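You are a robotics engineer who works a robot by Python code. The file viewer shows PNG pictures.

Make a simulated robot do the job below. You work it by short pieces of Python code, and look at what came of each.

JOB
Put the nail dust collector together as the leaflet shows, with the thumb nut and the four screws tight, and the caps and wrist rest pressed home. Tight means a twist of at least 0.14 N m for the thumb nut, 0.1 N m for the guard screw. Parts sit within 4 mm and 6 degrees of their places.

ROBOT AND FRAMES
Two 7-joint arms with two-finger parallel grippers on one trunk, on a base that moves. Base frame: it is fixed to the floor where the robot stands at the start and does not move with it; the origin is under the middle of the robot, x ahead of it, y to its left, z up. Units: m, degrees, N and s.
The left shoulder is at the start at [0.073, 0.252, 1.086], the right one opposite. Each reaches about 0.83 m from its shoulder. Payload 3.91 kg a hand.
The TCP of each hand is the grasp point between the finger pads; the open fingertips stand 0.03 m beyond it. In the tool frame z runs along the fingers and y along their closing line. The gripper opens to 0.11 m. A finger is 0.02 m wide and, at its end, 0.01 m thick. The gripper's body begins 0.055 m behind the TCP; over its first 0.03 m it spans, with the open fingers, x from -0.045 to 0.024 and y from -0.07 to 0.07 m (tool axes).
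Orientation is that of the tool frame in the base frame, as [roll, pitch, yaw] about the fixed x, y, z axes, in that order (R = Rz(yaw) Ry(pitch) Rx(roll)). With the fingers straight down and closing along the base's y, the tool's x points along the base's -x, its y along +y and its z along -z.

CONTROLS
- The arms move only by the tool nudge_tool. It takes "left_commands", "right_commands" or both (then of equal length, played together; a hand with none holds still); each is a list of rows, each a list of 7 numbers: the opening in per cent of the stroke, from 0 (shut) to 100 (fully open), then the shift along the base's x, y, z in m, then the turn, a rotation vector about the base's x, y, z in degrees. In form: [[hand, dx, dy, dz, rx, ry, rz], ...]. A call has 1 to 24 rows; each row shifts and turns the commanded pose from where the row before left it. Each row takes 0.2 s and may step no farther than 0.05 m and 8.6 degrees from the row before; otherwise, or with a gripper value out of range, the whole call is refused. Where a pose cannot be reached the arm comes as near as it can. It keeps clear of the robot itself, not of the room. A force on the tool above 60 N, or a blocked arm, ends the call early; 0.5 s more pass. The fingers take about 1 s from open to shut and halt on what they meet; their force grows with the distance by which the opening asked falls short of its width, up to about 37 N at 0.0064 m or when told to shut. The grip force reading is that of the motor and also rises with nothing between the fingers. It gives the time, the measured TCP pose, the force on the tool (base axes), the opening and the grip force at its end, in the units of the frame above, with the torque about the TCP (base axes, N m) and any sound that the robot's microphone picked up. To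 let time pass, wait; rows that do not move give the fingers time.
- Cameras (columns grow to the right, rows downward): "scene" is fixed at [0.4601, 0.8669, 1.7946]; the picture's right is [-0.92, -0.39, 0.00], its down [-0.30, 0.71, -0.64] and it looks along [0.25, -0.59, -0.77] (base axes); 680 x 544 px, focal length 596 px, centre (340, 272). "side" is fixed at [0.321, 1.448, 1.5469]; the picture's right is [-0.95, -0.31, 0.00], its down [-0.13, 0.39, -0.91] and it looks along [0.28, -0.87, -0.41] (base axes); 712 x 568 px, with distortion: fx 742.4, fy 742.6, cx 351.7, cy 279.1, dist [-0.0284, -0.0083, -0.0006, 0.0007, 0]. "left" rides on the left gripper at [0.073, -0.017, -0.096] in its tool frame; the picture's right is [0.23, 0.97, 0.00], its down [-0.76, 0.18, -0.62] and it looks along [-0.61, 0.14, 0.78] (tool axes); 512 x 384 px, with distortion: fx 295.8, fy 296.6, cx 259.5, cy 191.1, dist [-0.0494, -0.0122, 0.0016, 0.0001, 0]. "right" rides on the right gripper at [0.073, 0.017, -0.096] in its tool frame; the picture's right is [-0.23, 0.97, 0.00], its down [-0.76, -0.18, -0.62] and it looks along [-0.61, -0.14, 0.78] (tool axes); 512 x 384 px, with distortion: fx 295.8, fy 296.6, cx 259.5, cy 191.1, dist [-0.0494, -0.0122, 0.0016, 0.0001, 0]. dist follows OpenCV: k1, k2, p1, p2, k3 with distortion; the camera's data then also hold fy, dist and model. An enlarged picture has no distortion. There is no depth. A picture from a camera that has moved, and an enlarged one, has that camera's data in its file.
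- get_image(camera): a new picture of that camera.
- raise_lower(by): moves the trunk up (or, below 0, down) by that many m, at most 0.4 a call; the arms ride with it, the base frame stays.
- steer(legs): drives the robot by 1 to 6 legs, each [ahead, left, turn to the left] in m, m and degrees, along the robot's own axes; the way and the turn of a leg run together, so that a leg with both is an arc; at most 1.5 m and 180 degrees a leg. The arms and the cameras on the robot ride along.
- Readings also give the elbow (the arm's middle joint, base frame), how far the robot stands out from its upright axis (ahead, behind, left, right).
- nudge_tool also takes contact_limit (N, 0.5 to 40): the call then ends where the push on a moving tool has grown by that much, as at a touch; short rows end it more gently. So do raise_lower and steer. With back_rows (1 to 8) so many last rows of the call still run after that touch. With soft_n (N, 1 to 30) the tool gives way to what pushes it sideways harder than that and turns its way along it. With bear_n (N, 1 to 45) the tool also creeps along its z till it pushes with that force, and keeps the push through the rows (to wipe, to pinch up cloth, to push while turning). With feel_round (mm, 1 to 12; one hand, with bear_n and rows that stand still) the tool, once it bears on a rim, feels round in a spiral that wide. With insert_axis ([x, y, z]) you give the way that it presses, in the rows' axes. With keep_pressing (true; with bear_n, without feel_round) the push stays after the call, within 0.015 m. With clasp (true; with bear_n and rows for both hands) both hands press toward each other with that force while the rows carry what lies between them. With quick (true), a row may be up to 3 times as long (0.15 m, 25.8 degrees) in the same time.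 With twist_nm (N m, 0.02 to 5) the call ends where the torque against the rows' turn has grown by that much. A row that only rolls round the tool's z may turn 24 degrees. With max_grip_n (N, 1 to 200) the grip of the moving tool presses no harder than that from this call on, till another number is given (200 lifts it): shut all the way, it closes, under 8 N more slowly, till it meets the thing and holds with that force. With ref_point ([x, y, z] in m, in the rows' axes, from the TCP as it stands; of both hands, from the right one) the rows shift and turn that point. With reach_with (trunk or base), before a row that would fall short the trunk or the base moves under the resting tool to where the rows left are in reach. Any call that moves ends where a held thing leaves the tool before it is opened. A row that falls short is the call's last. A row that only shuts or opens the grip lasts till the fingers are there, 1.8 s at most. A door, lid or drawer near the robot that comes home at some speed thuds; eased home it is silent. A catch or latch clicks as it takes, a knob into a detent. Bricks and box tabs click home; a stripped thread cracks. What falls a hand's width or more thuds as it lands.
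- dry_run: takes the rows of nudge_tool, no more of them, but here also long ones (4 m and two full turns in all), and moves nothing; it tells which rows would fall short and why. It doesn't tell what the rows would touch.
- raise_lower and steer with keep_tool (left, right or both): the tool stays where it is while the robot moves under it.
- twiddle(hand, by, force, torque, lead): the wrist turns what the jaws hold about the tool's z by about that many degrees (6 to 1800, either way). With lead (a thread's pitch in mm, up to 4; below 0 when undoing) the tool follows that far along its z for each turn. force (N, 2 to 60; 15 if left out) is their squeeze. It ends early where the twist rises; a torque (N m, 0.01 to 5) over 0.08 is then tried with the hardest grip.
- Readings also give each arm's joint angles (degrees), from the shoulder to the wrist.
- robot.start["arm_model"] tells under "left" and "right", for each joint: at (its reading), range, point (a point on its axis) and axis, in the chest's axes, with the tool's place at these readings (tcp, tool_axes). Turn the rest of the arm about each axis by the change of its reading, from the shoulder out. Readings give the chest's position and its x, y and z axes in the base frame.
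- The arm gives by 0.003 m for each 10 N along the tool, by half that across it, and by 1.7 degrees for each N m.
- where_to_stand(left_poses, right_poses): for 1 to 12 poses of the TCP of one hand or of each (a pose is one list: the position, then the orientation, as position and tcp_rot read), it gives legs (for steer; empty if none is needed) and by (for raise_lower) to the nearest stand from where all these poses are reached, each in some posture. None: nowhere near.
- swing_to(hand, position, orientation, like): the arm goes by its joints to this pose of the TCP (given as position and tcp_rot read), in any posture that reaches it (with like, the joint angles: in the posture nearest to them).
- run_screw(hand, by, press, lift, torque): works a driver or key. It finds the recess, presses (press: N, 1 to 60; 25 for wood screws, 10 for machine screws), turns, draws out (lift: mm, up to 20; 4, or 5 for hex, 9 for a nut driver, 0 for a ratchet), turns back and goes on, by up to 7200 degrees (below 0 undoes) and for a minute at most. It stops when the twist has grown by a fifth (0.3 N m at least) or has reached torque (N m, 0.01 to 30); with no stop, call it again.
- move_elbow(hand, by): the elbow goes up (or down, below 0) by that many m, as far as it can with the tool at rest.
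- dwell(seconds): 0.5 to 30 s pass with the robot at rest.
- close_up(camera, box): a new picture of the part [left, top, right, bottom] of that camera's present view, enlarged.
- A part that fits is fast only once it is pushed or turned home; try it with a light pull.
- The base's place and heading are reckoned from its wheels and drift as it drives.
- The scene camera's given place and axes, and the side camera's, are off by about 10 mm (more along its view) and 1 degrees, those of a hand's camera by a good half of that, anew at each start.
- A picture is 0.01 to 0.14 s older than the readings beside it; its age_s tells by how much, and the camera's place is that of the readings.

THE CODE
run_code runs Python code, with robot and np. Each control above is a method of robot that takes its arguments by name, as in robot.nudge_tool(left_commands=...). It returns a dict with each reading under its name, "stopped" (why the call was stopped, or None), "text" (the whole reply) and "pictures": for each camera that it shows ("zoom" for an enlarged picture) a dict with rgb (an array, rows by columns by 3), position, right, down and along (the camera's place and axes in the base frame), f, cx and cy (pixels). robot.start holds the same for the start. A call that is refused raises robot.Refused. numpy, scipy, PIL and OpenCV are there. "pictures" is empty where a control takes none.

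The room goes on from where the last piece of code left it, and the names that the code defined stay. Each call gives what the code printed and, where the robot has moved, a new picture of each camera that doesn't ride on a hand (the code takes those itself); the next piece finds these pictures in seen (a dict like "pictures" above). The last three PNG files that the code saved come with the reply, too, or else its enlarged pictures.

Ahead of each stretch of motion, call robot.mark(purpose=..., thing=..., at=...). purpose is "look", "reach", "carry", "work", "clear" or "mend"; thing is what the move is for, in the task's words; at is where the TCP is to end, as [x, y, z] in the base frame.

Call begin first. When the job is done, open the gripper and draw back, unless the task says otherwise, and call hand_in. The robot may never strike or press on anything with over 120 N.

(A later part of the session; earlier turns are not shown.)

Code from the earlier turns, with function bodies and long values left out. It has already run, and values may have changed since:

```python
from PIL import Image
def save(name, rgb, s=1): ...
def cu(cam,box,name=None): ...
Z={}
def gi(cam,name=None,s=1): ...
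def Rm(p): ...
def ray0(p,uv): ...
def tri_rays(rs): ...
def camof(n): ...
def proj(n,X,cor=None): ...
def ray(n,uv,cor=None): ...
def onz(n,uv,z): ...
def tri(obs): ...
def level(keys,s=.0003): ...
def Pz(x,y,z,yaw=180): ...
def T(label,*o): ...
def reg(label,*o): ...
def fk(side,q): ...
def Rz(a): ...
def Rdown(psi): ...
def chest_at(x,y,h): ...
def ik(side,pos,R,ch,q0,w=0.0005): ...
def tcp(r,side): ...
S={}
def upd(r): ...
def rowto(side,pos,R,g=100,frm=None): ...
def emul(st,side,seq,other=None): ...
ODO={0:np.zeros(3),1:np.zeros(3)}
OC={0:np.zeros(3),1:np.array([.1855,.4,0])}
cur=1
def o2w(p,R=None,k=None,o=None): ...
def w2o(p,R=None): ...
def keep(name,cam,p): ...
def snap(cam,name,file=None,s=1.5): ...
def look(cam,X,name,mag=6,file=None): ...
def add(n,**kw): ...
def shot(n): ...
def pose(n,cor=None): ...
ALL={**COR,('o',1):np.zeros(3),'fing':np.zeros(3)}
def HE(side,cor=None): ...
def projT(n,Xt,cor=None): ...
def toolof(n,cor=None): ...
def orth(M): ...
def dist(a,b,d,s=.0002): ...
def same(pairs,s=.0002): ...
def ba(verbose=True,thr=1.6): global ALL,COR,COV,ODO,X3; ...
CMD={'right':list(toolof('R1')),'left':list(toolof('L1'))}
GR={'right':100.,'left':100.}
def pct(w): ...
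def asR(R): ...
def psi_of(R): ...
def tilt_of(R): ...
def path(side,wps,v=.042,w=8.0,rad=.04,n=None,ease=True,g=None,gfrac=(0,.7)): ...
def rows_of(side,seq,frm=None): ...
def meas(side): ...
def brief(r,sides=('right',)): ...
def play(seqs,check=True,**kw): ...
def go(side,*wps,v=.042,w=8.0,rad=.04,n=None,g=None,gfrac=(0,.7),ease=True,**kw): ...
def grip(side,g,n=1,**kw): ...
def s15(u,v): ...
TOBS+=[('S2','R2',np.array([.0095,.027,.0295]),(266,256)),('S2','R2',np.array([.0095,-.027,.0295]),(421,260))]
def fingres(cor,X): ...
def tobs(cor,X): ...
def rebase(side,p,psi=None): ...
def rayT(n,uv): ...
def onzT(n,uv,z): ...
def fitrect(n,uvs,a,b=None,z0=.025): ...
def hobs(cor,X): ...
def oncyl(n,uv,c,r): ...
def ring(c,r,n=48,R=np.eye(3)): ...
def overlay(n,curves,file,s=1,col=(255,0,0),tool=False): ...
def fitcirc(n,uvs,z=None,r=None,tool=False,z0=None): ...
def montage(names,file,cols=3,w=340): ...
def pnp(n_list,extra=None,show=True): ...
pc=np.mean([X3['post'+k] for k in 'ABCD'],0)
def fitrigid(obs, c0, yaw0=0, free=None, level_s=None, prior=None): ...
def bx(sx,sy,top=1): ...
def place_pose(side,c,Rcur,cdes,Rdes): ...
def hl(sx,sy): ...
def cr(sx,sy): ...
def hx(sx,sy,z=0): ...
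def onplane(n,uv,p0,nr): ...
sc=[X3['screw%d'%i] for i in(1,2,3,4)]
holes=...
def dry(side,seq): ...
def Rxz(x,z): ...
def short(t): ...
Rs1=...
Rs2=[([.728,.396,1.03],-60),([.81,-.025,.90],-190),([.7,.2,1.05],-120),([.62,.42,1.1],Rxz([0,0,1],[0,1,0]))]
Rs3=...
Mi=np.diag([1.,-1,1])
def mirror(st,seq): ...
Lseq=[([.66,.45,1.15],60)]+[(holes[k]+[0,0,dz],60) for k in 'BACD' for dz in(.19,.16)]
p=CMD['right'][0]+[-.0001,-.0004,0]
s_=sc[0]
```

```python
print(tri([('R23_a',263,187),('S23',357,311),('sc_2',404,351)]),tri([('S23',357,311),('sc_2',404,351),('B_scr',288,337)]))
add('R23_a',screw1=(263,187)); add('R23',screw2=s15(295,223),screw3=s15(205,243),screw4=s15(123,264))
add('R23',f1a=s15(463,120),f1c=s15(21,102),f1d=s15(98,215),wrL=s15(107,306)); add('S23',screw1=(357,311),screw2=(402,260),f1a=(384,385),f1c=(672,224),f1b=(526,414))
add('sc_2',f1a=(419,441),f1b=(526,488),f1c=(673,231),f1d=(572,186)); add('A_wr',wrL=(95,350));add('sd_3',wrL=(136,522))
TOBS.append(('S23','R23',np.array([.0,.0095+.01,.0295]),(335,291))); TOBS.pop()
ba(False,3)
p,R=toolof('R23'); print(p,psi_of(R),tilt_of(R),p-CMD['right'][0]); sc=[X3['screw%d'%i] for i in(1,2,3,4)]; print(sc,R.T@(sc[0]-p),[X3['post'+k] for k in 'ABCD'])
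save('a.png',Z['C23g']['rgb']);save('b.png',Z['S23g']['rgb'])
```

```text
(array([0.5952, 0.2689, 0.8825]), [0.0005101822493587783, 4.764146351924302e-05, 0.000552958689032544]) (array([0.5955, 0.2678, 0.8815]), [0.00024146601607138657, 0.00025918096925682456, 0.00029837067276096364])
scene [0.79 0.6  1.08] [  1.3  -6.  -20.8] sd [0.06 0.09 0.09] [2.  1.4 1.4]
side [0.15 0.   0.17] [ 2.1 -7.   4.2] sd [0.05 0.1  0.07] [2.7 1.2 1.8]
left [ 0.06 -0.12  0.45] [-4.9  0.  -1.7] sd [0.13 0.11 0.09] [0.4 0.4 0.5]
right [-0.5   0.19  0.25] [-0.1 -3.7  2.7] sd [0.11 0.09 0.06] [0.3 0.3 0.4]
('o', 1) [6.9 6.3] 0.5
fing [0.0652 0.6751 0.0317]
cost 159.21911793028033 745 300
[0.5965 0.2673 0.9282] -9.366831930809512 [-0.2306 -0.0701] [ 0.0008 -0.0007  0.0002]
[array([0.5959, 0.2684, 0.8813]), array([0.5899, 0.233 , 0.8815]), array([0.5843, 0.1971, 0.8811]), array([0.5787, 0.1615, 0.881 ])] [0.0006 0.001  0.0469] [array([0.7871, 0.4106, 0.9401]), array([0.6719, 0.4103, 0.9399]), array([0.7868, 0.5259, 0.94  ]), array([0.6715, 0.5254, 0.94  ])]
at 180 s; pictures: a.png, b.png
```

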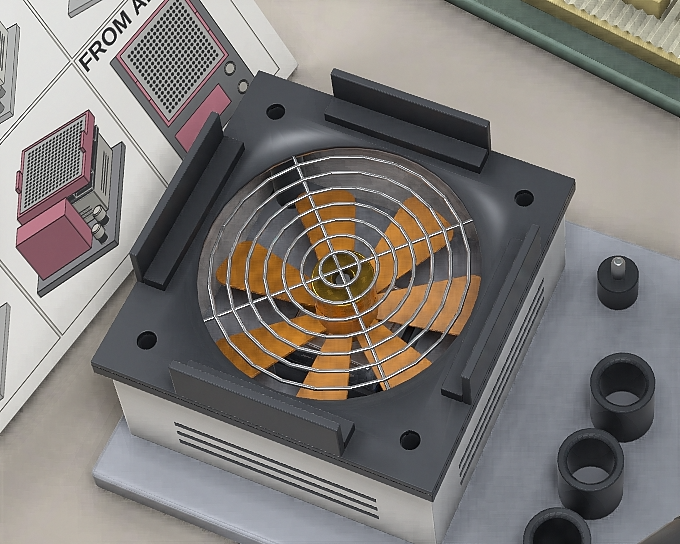

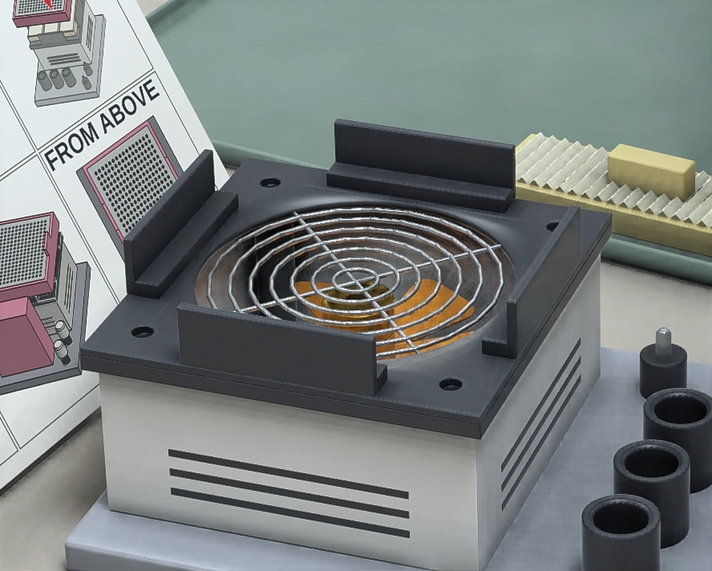

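```python
obs=[('S23g',hl(1,-1),(270,182)),('C23g',hl(1,-1),(276,111)),('C23g',hl(-1,-1),(524,198)),('S23g',hl(1,1),(142,331)),('C23g',hl(1,1),(147,340)),('S23g',hl(-1,1),(451,384)),('C23g',hl(-1,1),(410,440)),
('S23g',cr(1,1),(80,346)),('C23g',cr(1,1),(91,361)),('S23g',cr(-1,1),(481,418)),('C23g',cr(-1,1),(433,494)),('S23g',cr(-1,-1),(612,213)),('C23g',cr(-1,-1),(576,179)),('S23g',cr(1,-1),(248,157)),('C23g',cr(1,-1),(259,70))]
pc=np.mean([X3['post'+k] for k in 'ABCD'],0)
gC,gR,_=fitrigid(obs,pc+[0,0,.003],level_s=.05); print(gC-pc)
SG={'A':(1,-1),'B':(-1,-1),'C':(1,1),'D':(-1,1)}
for k,s_ in SG.items(): X3['H'+k]=gC+gR@hl(*s_); X3['K'+k]=gC+gR@cr(*s_); print(k,X3['H'+k],(X3['H'+k]-X3['post'+k])*1e3)
rebase('right',p); s_=sc[0]
go('right',([s_[0],s_[1],.915],),([s_[0],s_[1],.9052],),v=.012)
grip('right',0,max_grip_n=18)
look('right',s_,'R24_a',mag=6,file='a.png')
h=X3['HC']
robot.mark(purpose='carry',thing='screw',at=w2o(h+[0,0,.033]).tolist())
go('right',([s_[0],s_[1],1.025],),([h[0],h[1],1.025],25),([h[0],h[1],h[2]+.004+.0165+.024],),rad=.03)
snap('right','R25');look('right',h+[0,0,.01],'R25_a',mag=4,file='b.png');look('side',h+[0,0,.01],'S25',file='c.png');look('scene',h+[0,0,.01],'C25')
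```

```text
c [0.7295 0.4686 0.9431] rot [ 0.02 -0.03  0.18] yaw 0.18 sizes [] 
res [ 0.8  0.2  0.2  0.6  0.2 -0.   1.   0.5  0.4  0.3 -0.   0.1  0.1  0.1 -0.7  1.6 -0.7  0.8 -0.6 -0.9 -1.3 -0.8  1.2 -0.4 -0.1 -0.6 -0.2 -0.5 -0.  -0.7  0.3
 -0.6]
[0.0001 0.0006 0.0031]
A [0.7872 0.4112 0.9432] [0.1266 0.6308 3.0463]
B [0.672  0.4108 0.9431] [0.1167 0.5127 3.1745]
C [0.7869 0.5264 0.9432] [0.0579 0.5093 3.2164]
D [0.6717 0.526  0.9431] [0.1629 0.6681 3.1382]
right t 180.9 p [0.5961 0.2685 0.9054] d [0.2 0.1 0.2] psi -9.4 tilt [-0.4 -0. ] w 0.019 gf 0.0 F [0.3, -0.3, 0.1] T [0.01, 0.03, -0.02] q [133, 61, -102, 139, -87, 85, -79]
  >> right joints allow a turn about the tool's z of: [250.0, -90.0]
right t 181.7 p [0.5962 0.2685 0.9054] d [0.3 0.1 0.2] psi -9.4 tilt [-0.4 -0. ] w 0.0099 gf 17.9 F [0.4, 0.8, 0.1] T [0.03, 0.01, 0.03] q [133, 61, -102, 139, -87, 85, -79]
  >> left_mean force: [0.08, -0.42, -0.16] | right_mean force: [-0.04, 0.26, -0.09] | right joints allow a turn about the tool's z of: [250.0, -90.0]
right t 184.7 p [0.7869 0.5268 0.9866] d [-0.   0.4 -1.1] psi 24.7 tilt [-0.4 -0.2] w 0.0099 gf 17.4 F [0.2, 0.2, -0.5] T [0.0, 0.0, 0.01] q [132, 8, -94, 61, -78, 94, -136]
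  >> right joints allow a turn about the tool's z of: [320.0, -30.0]
at 185 s; pictures: scene, side, a.png, b.png, c.png
```

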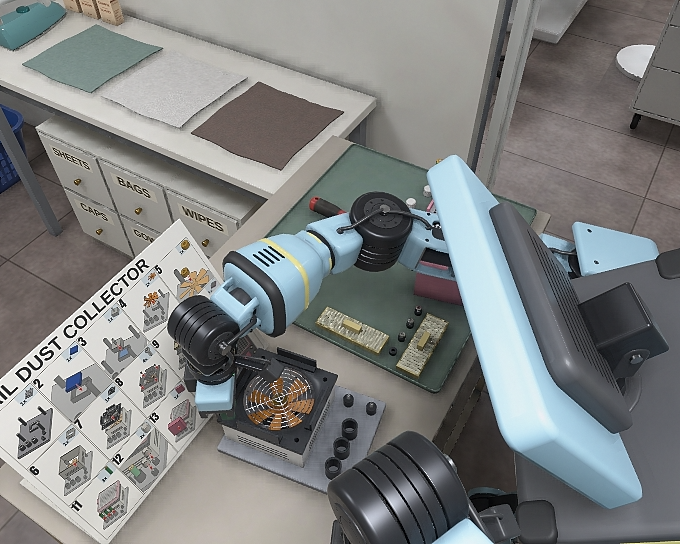

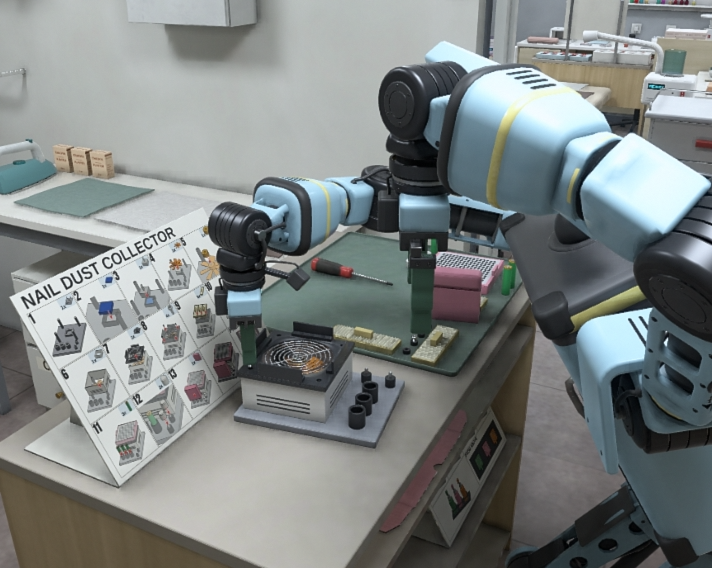

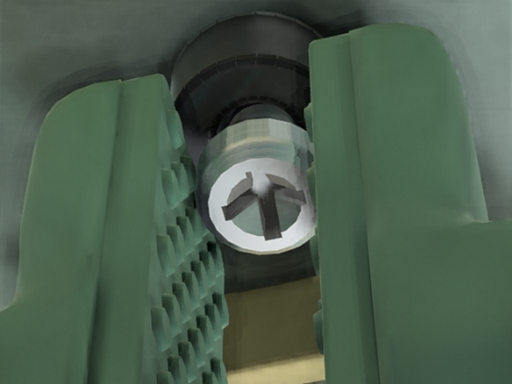

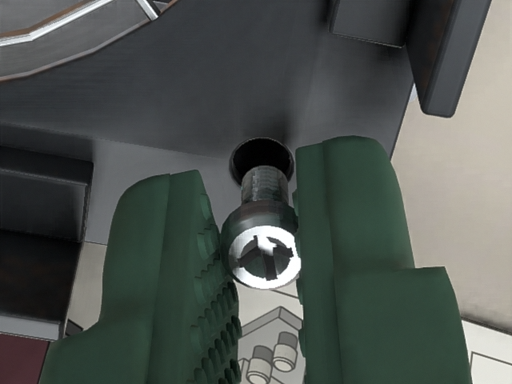

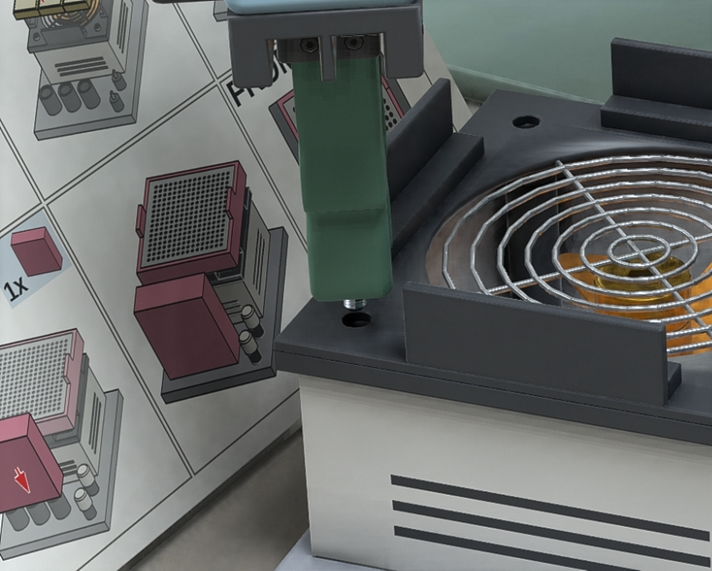

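```python
def screwfit(hn,head_uv,hole_uv,k,sn=None,tip_uv=None,zh=.0238,L=.0165):
    add(hn,**{'H'+k:hole_uv})
    hd=onzT(hn,head_uv,zh); tip=hd+[0,0,L]
    p,R=pnp([hn],[(sn,tip,tip_uv)] if sn else None)
    w=p+R@tip; tg_=.5*(X3['H'+k]+X3['post'+k]); print('head in tool',(hd*1e3).round(2),'tip',w,'to go',((tg_-w)*1e3).round(2))
    return p,R,hd,w,tg_
print(onzT('R24_a',(262,205),.0238),fitcirc('R25_a',[(229,256),(301,254),(265,222),(265,289)],r=.0045,tool=True,z0=.024),proj('S25',X3['HC']))
p,R,hd,w,tg_=screwfit('R25_a',(265,256),(262,163),'C','S25',(354.5,303))
overlay('S25',[ring(w,.003,16),ring(X3['HC'],.004,16)],'a.png',s=2); Image.open('a.png').crop((600,520,840,700)).resize((720,540)).save('a.png')
overlay('R25_a',[ring(w,.003,24),ring(X3['HC'],.004,24),ring(p+R@hd,.0045,24)],'b.png',s=2); Image.open('b.png').crop((380,240,680,600)).resize((600,720)).save('b.png')
```

```text
R25_a centre [-0.0009 -0.0003  0.0244] r 0.0045 res [-0.25 -0.25  0.23  0.21]
[-0.0006 -0.0003  0.0238] [-0.0009 -0.0003  0.0244] [357.2722 319.3314]
res [-0.1 -0.4 -0.5  0.5 -0.2 -1.7 -1.4  0.2 -0.4  0.5] 
tool [0.7869 0.527  0.9884] psi 24.81 [-0.14 -0.18] vs cmd [0.  0.6 0.7]
head in tool [-0.45 -0.21 23.8 ] tip [0.7873 0.5268 0.9481] to go [-0.47 -0.69 -6.54]
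at 185 s; pictures: a.png, b.png
```

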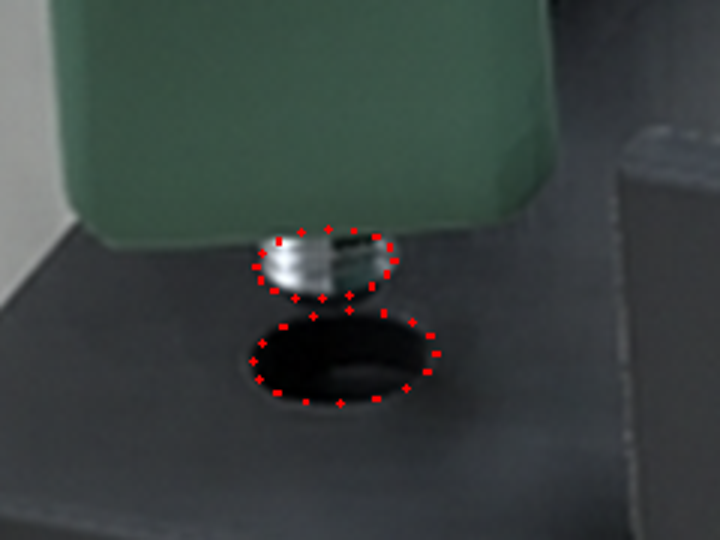

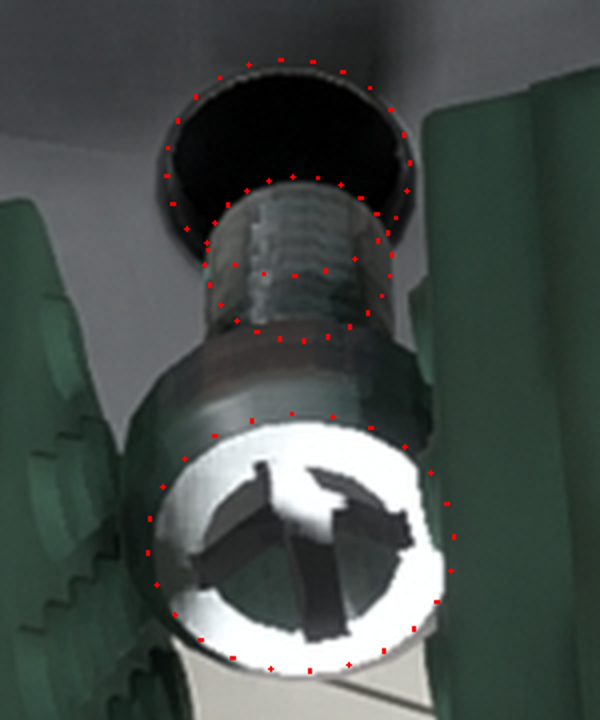

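```python
rebase('right',p); t=p+[-.0003,-.0006,0]
r=go('right',(t-[0,0,.002],),([t[0],t[1],.9745],),v=.002,rad=.001,contact_limit=2.5)
look('right',h+[0,0,.005],'R26_a',mag=4,file='b.png');look('side',h+[0,0,.01],'S26',file='c.png')
```

```text
right t 187.1 p [0.7855 0.5257 0.975 ] d [0. 0. 0.] psi 24.7 tilt [-0.3 -0.3] w 0.0099 gf 18.0 F [-0.5, -0.1, -0.4] T [0.0, 0.0, -0.01] q [132, 8, -94, 62, -79, 93, -136]
  >> right joints allow a turn about the tool's z of: [320.0, -30.0] | stopped in row 9 (right hand): the force on the tool changed by as much as was asked; the commanded pose now lies on the row's line, as far along as the tool got
at 187 s; pictures: scene, side, b.png, c.png
```

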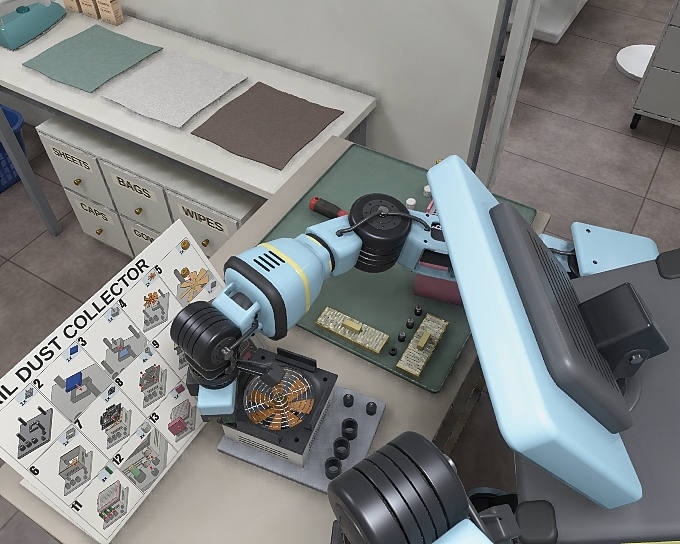

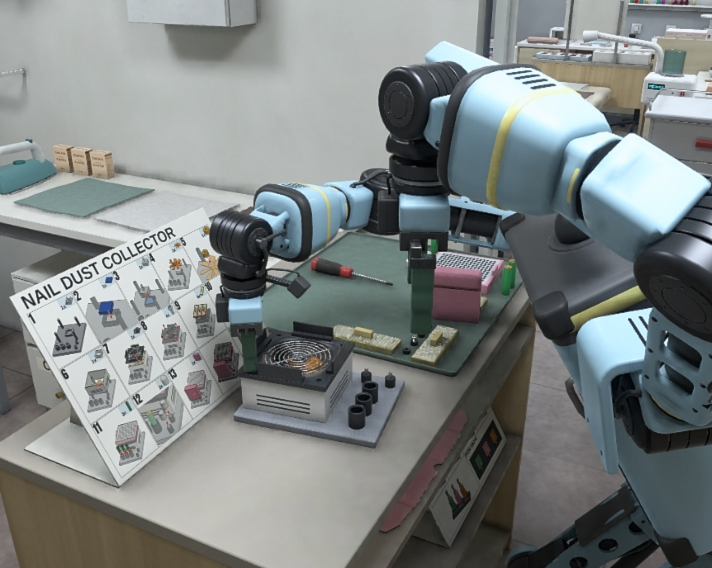

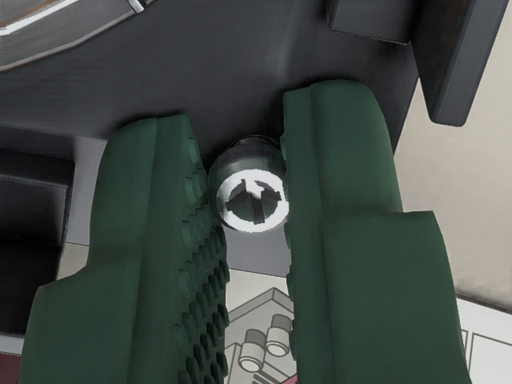

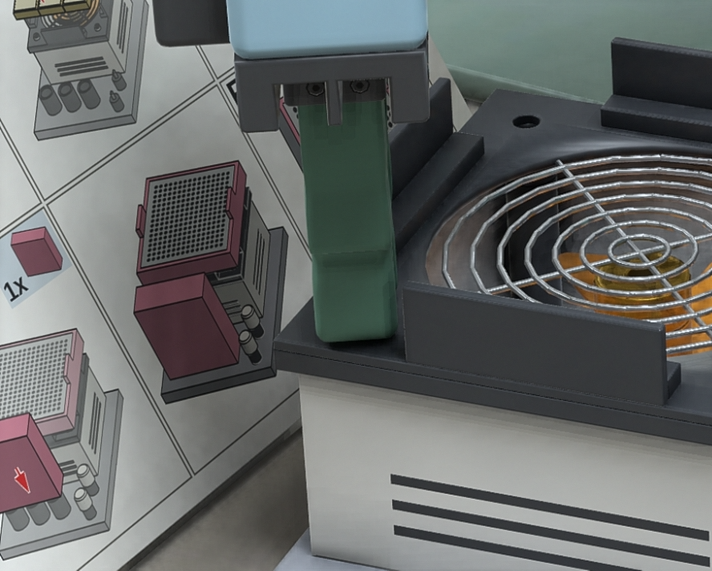

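```python
def roll(side,deg,step=18,**kw):
    p,R=CMD[side]; n=int(np.ceil(abs(deg)/step))
    return play({side:[(p,R@Rz(deg*(i+1)/n),GR[side]) for i in range(n)]},check=False,**kw)
robot.mark(purpose='work',thing='screw',at=w2o(CMD['right'][0]).tolist())
roll('right',69)
p=CMD['right'][0].copy()
robot.mark(purpose='clear',thing='screw',at=w2o([p[0],p[1],1.02]).tolist())
grip('right',pct(.018))
s_=sc[1]
robot.mark(purpose='reach',thing='screw',at=w2o(s_+[0,0,.024]).tolist())
go('right',([p[0],p[1],1.035],),([s_[0],s_[1],1.025],-9),([s_[0],s_[1],.925],),rad=.025)
snap('right','R27');look('right',s_,'R27_a',mag=4,file='a.png');look('side',X3['HC'],'S27',file='b.png');look('scene',X3['HC'],'C27',file='c.png')
```

```text
right t 188.2 p [0.7855 0.5255 0.9748] d [ 0.  -0.2 -0.2] psi -44.4 tilt [-0.4 -0.4] w 0.0099 gf 17.7 F [-0.5, -1.2, -0.1] T [0.01, -0.03, 0.04] q [133, 8, -97, 62, -77, 92, -67]
  >> right joints allow a turn about the tool's z of: [250.0, -100.0]
right t 188.8 p [0.7863 0.5251 0.9763] d [ 0.8 -0.6  1.3] psi -44.4 tilt [-0.3 -0.5] w 0.0183 gf 0.1 F [-0.4, -0.2, 0.0] T [-0.01, -0.01, 0.02] q [133, 8, -97, 62, -77, 92, -67]
  >> left_mean force: [-0.26, 0.16, 0.1] | right_mean force: [0.18, -0.09, -0.25] | right joints allow a turn about the tool's z of: [250.0, -100.0]
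right t 192.1 p [0.5917 0.232  0.9256] d [ 1.8 -1.   0.6] psi -9.1 tilt [0.2 0.2] w 0.0183 gf 0.1 F [0.1, 0.0, 0.1] T [0.03, -0.01, 0.0] q [133, 70, -96, 142, -83, 90, -84]
  >> right joints allow a turn about the tool's z of: [250.0, -80.0]
at 192 s; pictures: scene, side, a.png, b.png, c.png
```

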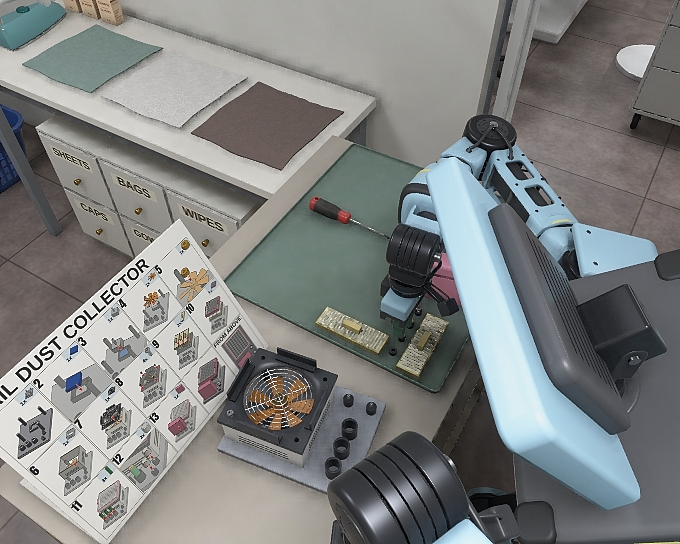

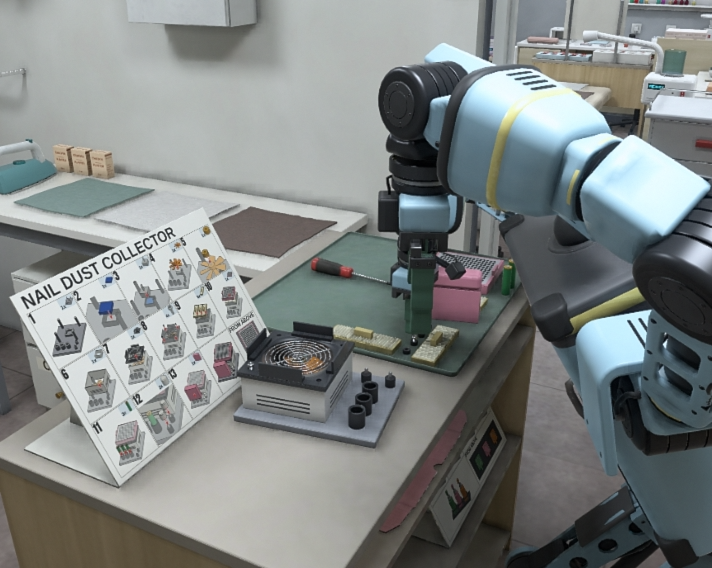

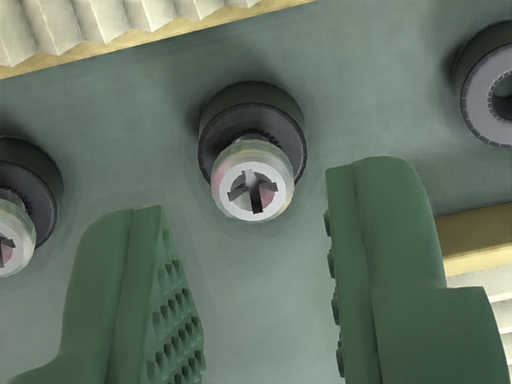

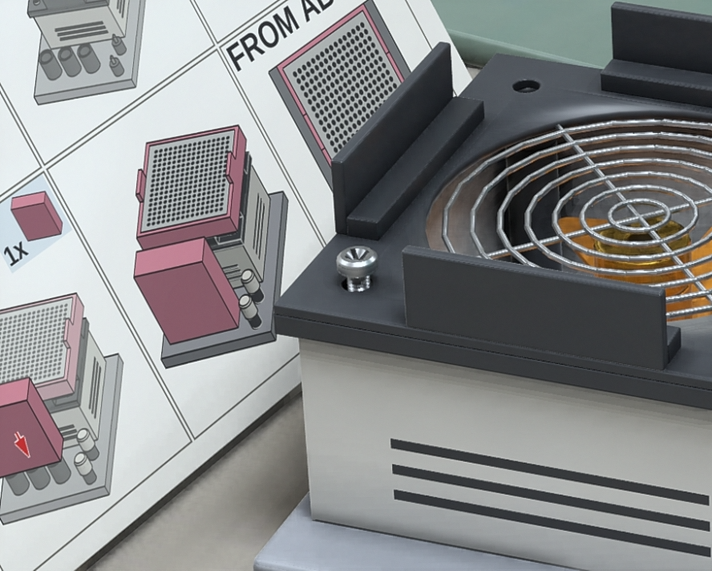

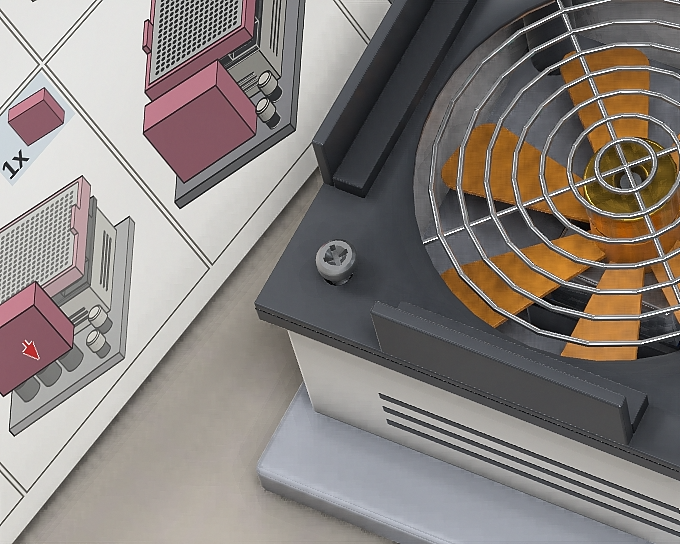

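```python
print('head C',tri([('S27',356,256),('C27',334,256)]),X3['postC'])
def pickscrew(i,hn,uv):
    add(hn,**{'screw%d'%i:uv}); p,R=pnp([hn]); s_=X3['screw%d'%i]
    w=onz(hn,uv,.8813); print(R.T@(w-p)); assert np.linalg.norm(w-s_)<.002
    rebase('right',p)
    go('right',([w[0],w[1],.915],),([w[0],w[1],.9052],),v=.012)
    grip('right',0,max_grip_n=18); return w
def overhole(k,w,psi,tag):
    h=X3['H'+k]
    robot.mark(purpose='carry',thing='screw',at=w2o(h+[0,0,.033]).tolist())
    go('right',([w[0],w[1],1.025],),([h[0],h[1],1.025],psi),([h[0],h[1],h[2]+.004+.0165+.024],),rad=.025)
    look('right',h+[0,0,.01],'R%s'%tag,mag=6,file='a.png');look('side',h+[0,0,.01],'S%s'%tag);look('scene',h+[0,0,.01],'C%s'%tag)
    Image.fromarray(Z['S%s'%tag]['rgb']).crop((256,205,456,365)).resize((600,480),Image.LANCZOS).save('b.png')
w=pickscrew(2,'R27_a',(252,191))
overhole('A',w,-68,'28')
```

```text
head C (array([0.7871, 0.526 , 0.9515]), [0.0001715146523632753, 0.00017151465236368938]) [0.7868 0.5259 0.94  ]
res [ 0.3  0.   0.3 -0.2  0.2  0.4  0.7  0.1] 
tool [0.5911 0.2335 0.9247] psi -9.12 [0.26 0.16] vs cmd [ 1.2  0.5 -0.3]
[ 0.0012 -0.0009  0.0434]
right t 192.9 p [0.59   0.2331 0.9054] d [0.  0.2 0.2] psi -9.1 tilt [0.1 0.2] w 0.0183 gf 0.0 F [0.4, 0.1, -0.4] T [0.02, 0.01, 0.03] q [131, 70, -99, 142, -88, 88, -84]
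  >> right joints allow a turn about the tool's z of: [250.0, -80.0]
right t 193.6 p [0.59   0.233  0.9054] d [0.  0.1 0.2] psi -9.1 tilt [0.1 0.2] w 0.0101 gf 17.8 F [0.9, 0.0, -0.2] T [0.01, 0.03, -0.02] q [131, 70, -99, 142, -88, 88, -84]
  >> left_mean force: [-0.01, 0.07, -0.06] | right_mean force: [-0.27, 0.15, -0.04] | right joints allow a turn about the tool's z of: [250.0, -80.0]
right t 196.6 p [0.7868 0.4105 0.9875] d [-0.5 -0.7 -0.2] psi -68.0 tilt [ 0.2 -0. ] w 0.0101 gf 18.4 F [0.6, 0.4, 0.4] T [0.0, -0.02, 0.0] q [136, 28, -98, 82, -76, 91, -43]
  >> right joints allow a turn about the tool's z of: [220.0, -130.0]
at 197 s; pictures: scene, side, a.png, b.png
```

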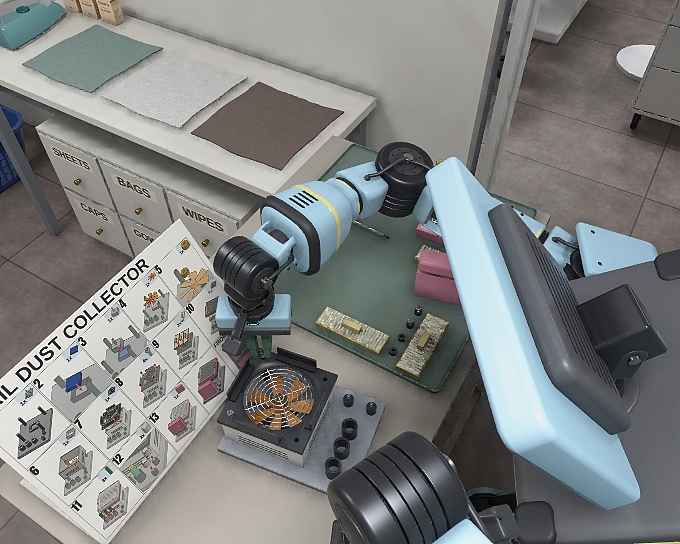

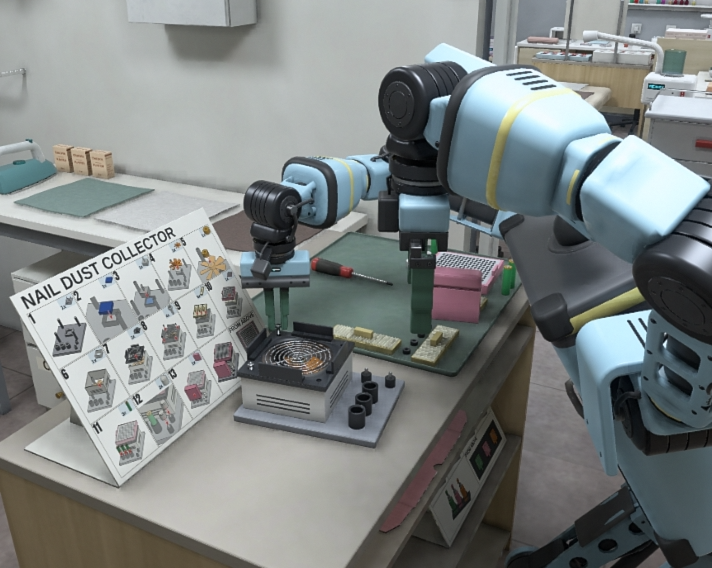

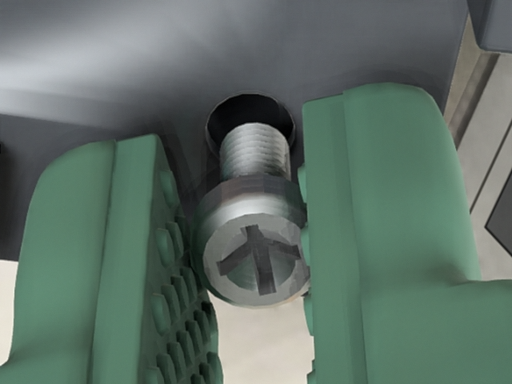

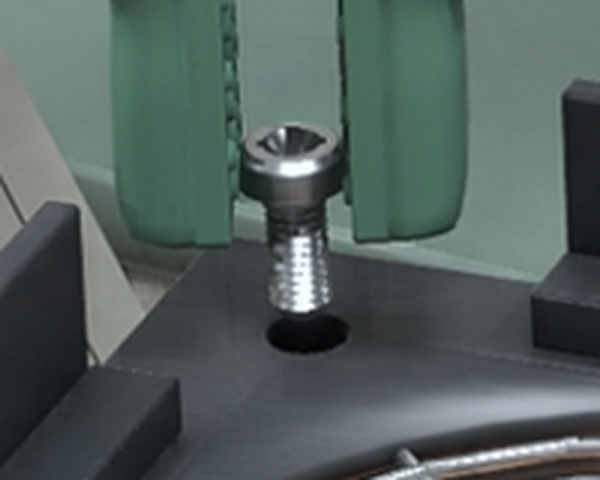

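```python
def c3(u,v): return (256+(u+.5)/3-.5,205+(v+.5)/3-.5)
print(proj('S28',X3['HA']),c3(308,333))
p,R,hd,w,tg_=screwfit('R28',(257,260),(251,133),'A','S28',c3(301,300))
def setscrew(p,w,tg_,turn):
    d=(tg_-w)*[1,1,0]; assert np.linalg.norm(d)<.002
    rebase('right',p); t=p+d
    r=go('right',(t-[0,0,.0018],),([t[0],t[1],.9742],),v=.002,rad=.001,contact_limit=2.5)
    z=meas('right')[0][2]
    if z>.9775: print('stopped high'); return False
    robot.mark(purpose='work',thing='screw',at=w2o(CMD['right'][0]).tolist())
    roll('right',turn); p=CMD['right'][0].copy()
    robot.mark(purpose='clear',thing='screw',at=w2o([p[0],p[1],1.02]).tolist())
    grip('right',pct(.018)); return True
def overscrew(i,psi,tag):
    p=CMD['right'][0].copy(); s_=X3['screw%d'%i]
    robot.mark(purpose='reach',thing='screw',at=w2o(s_+[0,0,.024]).tolist())
    go('right',([p[0],p[1],1.035],),([s_[0],s_[1],1.025],psi),([s_[0],s_[1],.925],),rad=.025)
    look('right',s_,'R'+tag,mag=4,file='a.png');look('side',pc,'S'+tag,mag=4.5,file='b.png')
print(dry('right',[([.787,.41,1.03],-135),([sc[2][0],sc[2][1],1.025],-9),([sc[2][0],sc[2][1],.905],-9)]))
if setscrew(p,w,tg_,67): overscrew(3,-9,'29')
```

```text
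[359.2331 316.1161] (358.3333333333333, 315.6666666666667)
res [-0.2 -0.   0.1 -0.2  0.1  0.4  0.3  0.1  0.6  0. ] 
tool [0.7877 0.4116 0.9872] psi -67.94 [0.16 0.  ] vs cmd [ 0.4  0.4 -0.5]
head in tool [-0.19 -0.17 23.8 ] tip [0.7877 0.4114 0.9469] to go [-0.52 -0.5  -5.25]
every row is in reach
right t 199.1 p [0.7869 0.4103 0.9767] d [0. 0. 0.] psi -67.9 tilt [ 0.2 -0. ] w 0.0101 gf 17.3 F [-0.3, -0.3, 0.1] T [0.01, 0.03, 0.03] q [136, 28, -99, 84, -77, 89, -43]
  >> right joints allow a turn about the tool's z of: [220.0, -130.0] | stopped in row 9 (right hand): the force on the tool changed by as much as was asked; the commanded pose now lies on the row's line, as far along as the tool got
right t 200.3 p [0.7865 0.4105 0.9765] d [-0.4  0.2 -0.2] psi -135.0 tilt [-0.1 -0.1] w 0.0101 gf 18.5 F [-4.4, 1.2, -0.8] T [-0.02, 0.08, 0.04] q [139, 28, -104, 83, -73, 87, 23]
  >> right joints allow a turn about the tool's z of: [160.0, -190.0]
right t 201.1 p [0.7872 0.4104 0.9767] d [0.3 0.1 0. ] psi -135.2 tilt [ 0.1 -0. ] w 0.018 gf 0.1 F [0.5, 0.2, -0.3] T [0.02, -0.02, 0.01] q [139, 28, -104, 83, -74, 87, 24]
  >> left_mean force: [0.45, -0.03, 0.39] | right_mean force: [-0.99, 0.37, -0.13] | right joints allow a turn about the tool's z of: [160.0, -190.0]
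right t 205.8 p [0.5857 0.1978 0.9234] d [ 1.4  0.7 -1.6] psi -9.0 tilt [ 0.1 -0. ] w 0.018 gf 0.0 F [-0.6, 0.5, -0.2] T [0.0, 0.01, 0.05] q [133, 78, -96, 144, -84, 91, -90]
  >> right joints allow a turn about the tool's z of: [260.0, -80.0]
at 206 s; pictures: scene, side, a.png, b.png
```

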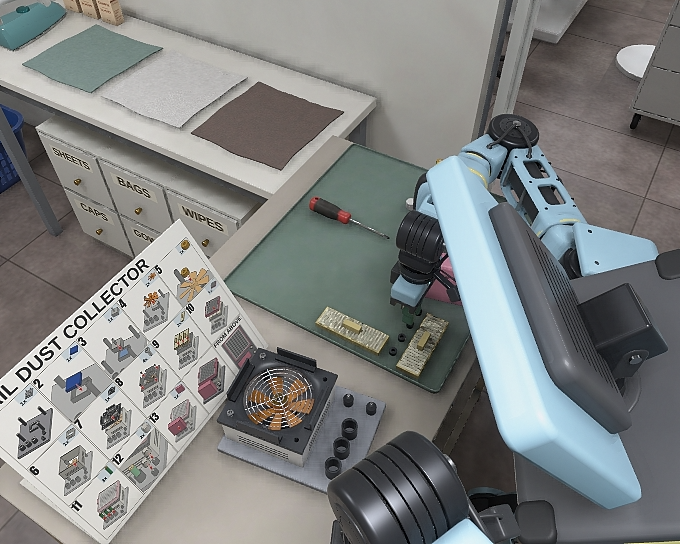

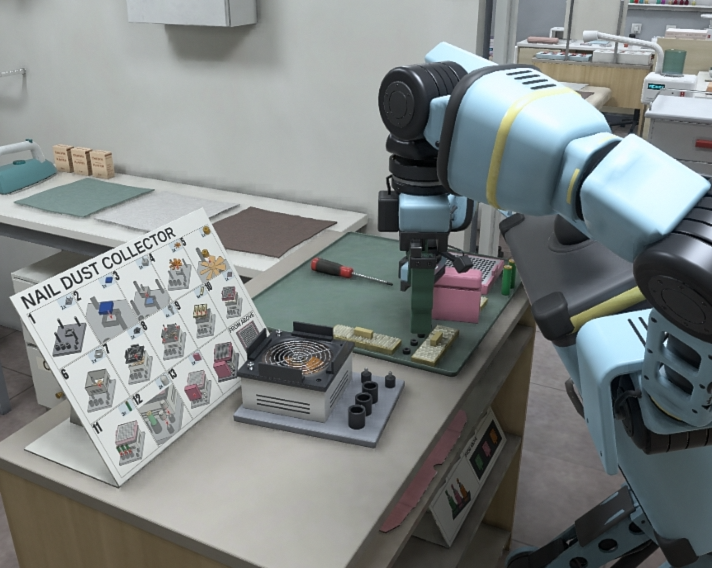

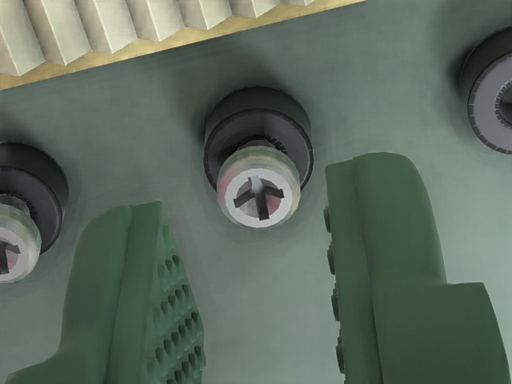

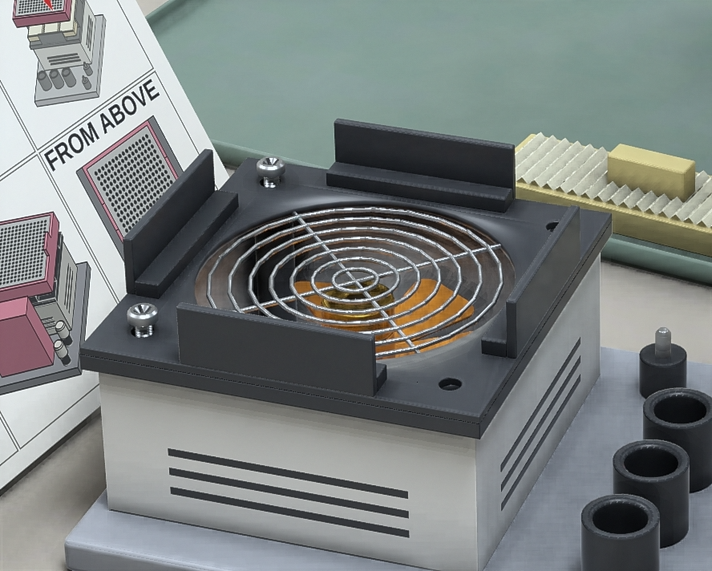

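```python
w=pickscrew(3,'R29',(259,197))
overhole('D',w,-68,'30')
```

```text
res [-0.1 -0.2 -0.   0.3 -0.1 -0.6 -0.1 -0.3] 
tool [0.5844 0.1973 0.9235] psi -9.19 [0.1  0.07] vs cmd [ 0.1  0.2 -1.5]
[ 0.0002 -0.0002  0.0422]
right t 206.6 p [0.5844 0.1965 0.9055] d [ 0.2 -0.7  0.3] psi -9.1 tilt [ 0.1 -0. ] w 0.018 gf 0.1 F [0.4, -0.6, -0.3] T [0.03, -0.02, 0.03] q [130, 78, -98, 144, -88, 89, -90]
  >> right joints allow a turn about the tool's z of: [260.0, -80.0]
right t 207.4 p [0.5843 0.1965 0.9056] d [ 0.1 -0.7  0.4] psi -9.1 tilt [ 0.1 -0. ] w 0.01 gf 20.1 F [0.4, -0.4, 0.4] T [-0.01, -0.02, 0.03] q [130, 78, -98, 144, -88, 89, -90]
  >> left_mean force: [0.26, 0.49, -0.31] | right_mean force: [-0.43, -0.11, -0.12] | right joints allow a turn about the tool's z of: [260.0, -80.0]
right t 210.6 p [0.6717 0.5272 0.9882] d [0.1 1.1 0.6] psi -67.7 tilt [-0.1 -0.3] w 0.0099 gf 19.8 F [0.6, -0.2, -0.5] T [0.01, -0.03, -0.01] q [140, 13, -99, 90, -71, 86, -22]
  >> right joints allow a turn about the tool's z of: [220.0, -150.0]
at 211 s; pictures: scene, side, a.png, b.png
```

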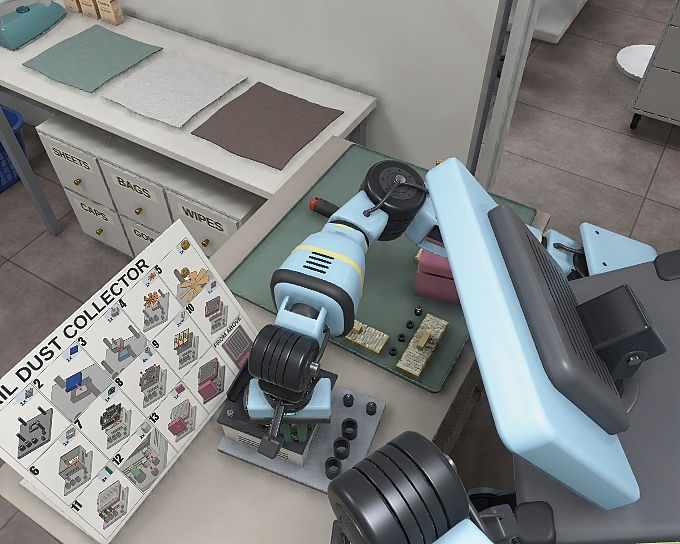

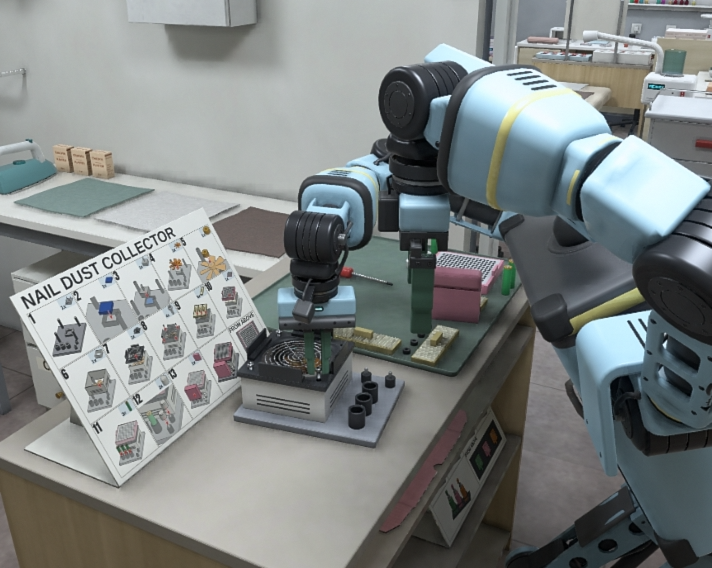

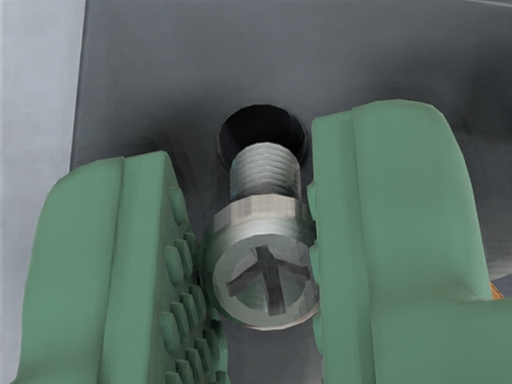

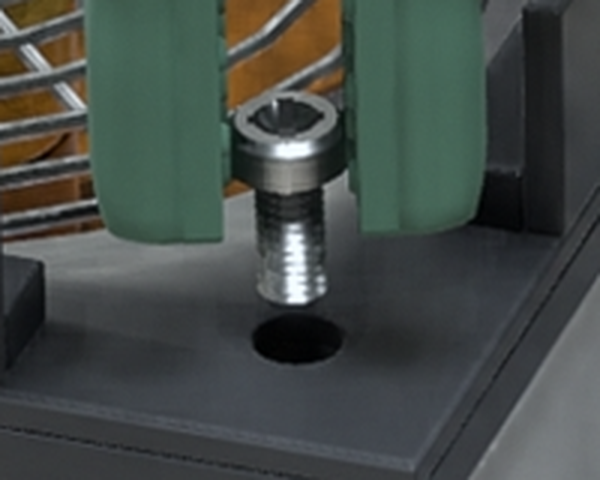

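```python
print(proj('S30',X3['HD']),c3(298,338))
p,R,hd,w,tg_=screwfit('R30',(268,281),(262,143),'D','S30',c3(293,289))
if setscrew(p,w,tg_,67):
    p=CMD['right'][0].copy()
    go('right',([p[0],p[1],1.04],),v=.03)
    def drive(leg):
        global cur
        old=cur; po={s:w2o(*CMD[s]) for s in CMD}; x0,y0,h0=S['robot x, y, heading']; c0=np.array(S['chest position']); A0=np.array(S['chest axes'])
        r=upd(robot.steer(legs=[leg])); x1,y1,h1=S['robot x, y, heading']; c1=np.array(S['chest position'])
        cur=old+1; OC[cur]=np.array([x1,y1,0]); d=o2w(OC[cur],k=old)-OC[cur]
        ALL[('o',cur)]=np.array([d[0],d[1],ODO[old][2]]); ODO[cur]=ALL[('o',cur)]
        for s in CMD:
            pm,Rm_=meas(s); CMD[s]=[pm,Rz(psi_of(Rm_)-psi_of(CMD[s][1]))@CMD[s][1]]
        print(S['robot x, y, heading'],S['chest position']); brief(r,('right','left')); return r
    robot.mark(purpose='reach',thing='screw',at=w2o([.69,.37,1.04]).tolist())
    drive([-.004,-.035,-14.4])
    snap('right','R31','a.png');snap('left','L31','b.png');look('side',pc,'S31',mag=4.5,file='c.png')
```

```text
[356.5464 318.2633] (355.0, 317.3333333333333)
res [-0.4  0.1  0.4  0.3 -0.1 -0.7  0.6 -1.1  0.3 -0.7] 
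tool [0.6722 0.527  0.989 ] psi -67.80 [-0.21 -0.3 ] vs cmd [0.6 1.  1.3]
head in tool [-0.47 -0.09 23.8 ] tip [0.6722 0.5263 0.9487] to go [-0.59 -0.62 -7.12]
right t 212.8 p [0.6718 0.5258 0.9757] d [0. 0. 0.] psi -67.7 tilt [-0.1 -0.3] w 0.0099 gf 20.1 F [-0.3, 0.1, -0.2] T [0.03, 0.01, 0.0] q [139, 13, -100, 91, -72, 85, -22]
  >> right joints allow a turn about the tool's z of: [220.0, -150.0] | stopped in row 8 (right hand): the force on the tool changed by as much as was asked; the commanded pose now lies on the row's line, as far along as the tool got
right t 214.1 p [0.6718 0.5258 0.9756] d [ 0.   0.  -0.1] psi -135.0 tilt [ 0.1 -0.5] w 0.0099 gf 20.5 F [-0.2, 0.4, -3.2] T [-0.02, -0.01, 0.05] q [144, 12, -106, 91, -67, 80, 44]
  >> right joints allow a turn about the tool's z of: [150.0, -220.0]
right t 214.6 p [0.6709 0.5253 0.9765] d [-0.9 -0.5  0.8] psi -135.0 tilt [ 0.1 -0.4] w 0.0178 gf 0.0 F [-0.2, 0.0, 0.2] T [0.0, 0.0, 0.01] q [144, 12, -106, 91, -67, 81, 44]
  >> left_mean force: [-0.11, 0.13, -0.02] | right_mean force: [-0.19, 0.31, -1.19] | right joints allow a turn about the tool's z of: [150.0, -220.0]
right t 215.7 p [0.6707 0.5266 1.0401] d [-1.   0.8  0.1] psi -135.0 tilt [ 0.1 -0.4] w 0.0178 gf 0.1 F [-0.8, -0.8, 0.2] T [0.03, 0.0, 0.02] q [150, 12, -102, 86, -62, 87, 41]
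  >> right joints allow a turn about the tool's z of: [140.0, -220.0]
[0.1856, 0.3643, 0.7] [0.2415, 0.3669, 1.0945]
right t 217.1 p [0.6862 0.3722 1.0399] d [0. 0. 0.] psi -149.2 tilt [ 0.1 -0.4] w 0.0178 gf 0.0 F [-1.0, -0.2, 0.3] T [-0.02, 0.0, -0.02] q [150, 12, -102, 86, -62, 87, 41]
left t 217.1 p [0.5463 0.619  1.2255] d [0. 0. 0.] psi 1.3 tilt [ 0. -0.] w 0.1099 gf 0.0 F [0.8, -0.1, 0.4] T [0.02, -0.02, 0.0] q [18, 139, 52, 105, -35, 100, -131]
at 217 s; pictures: scene, side, a.png, b.png, c.png
```

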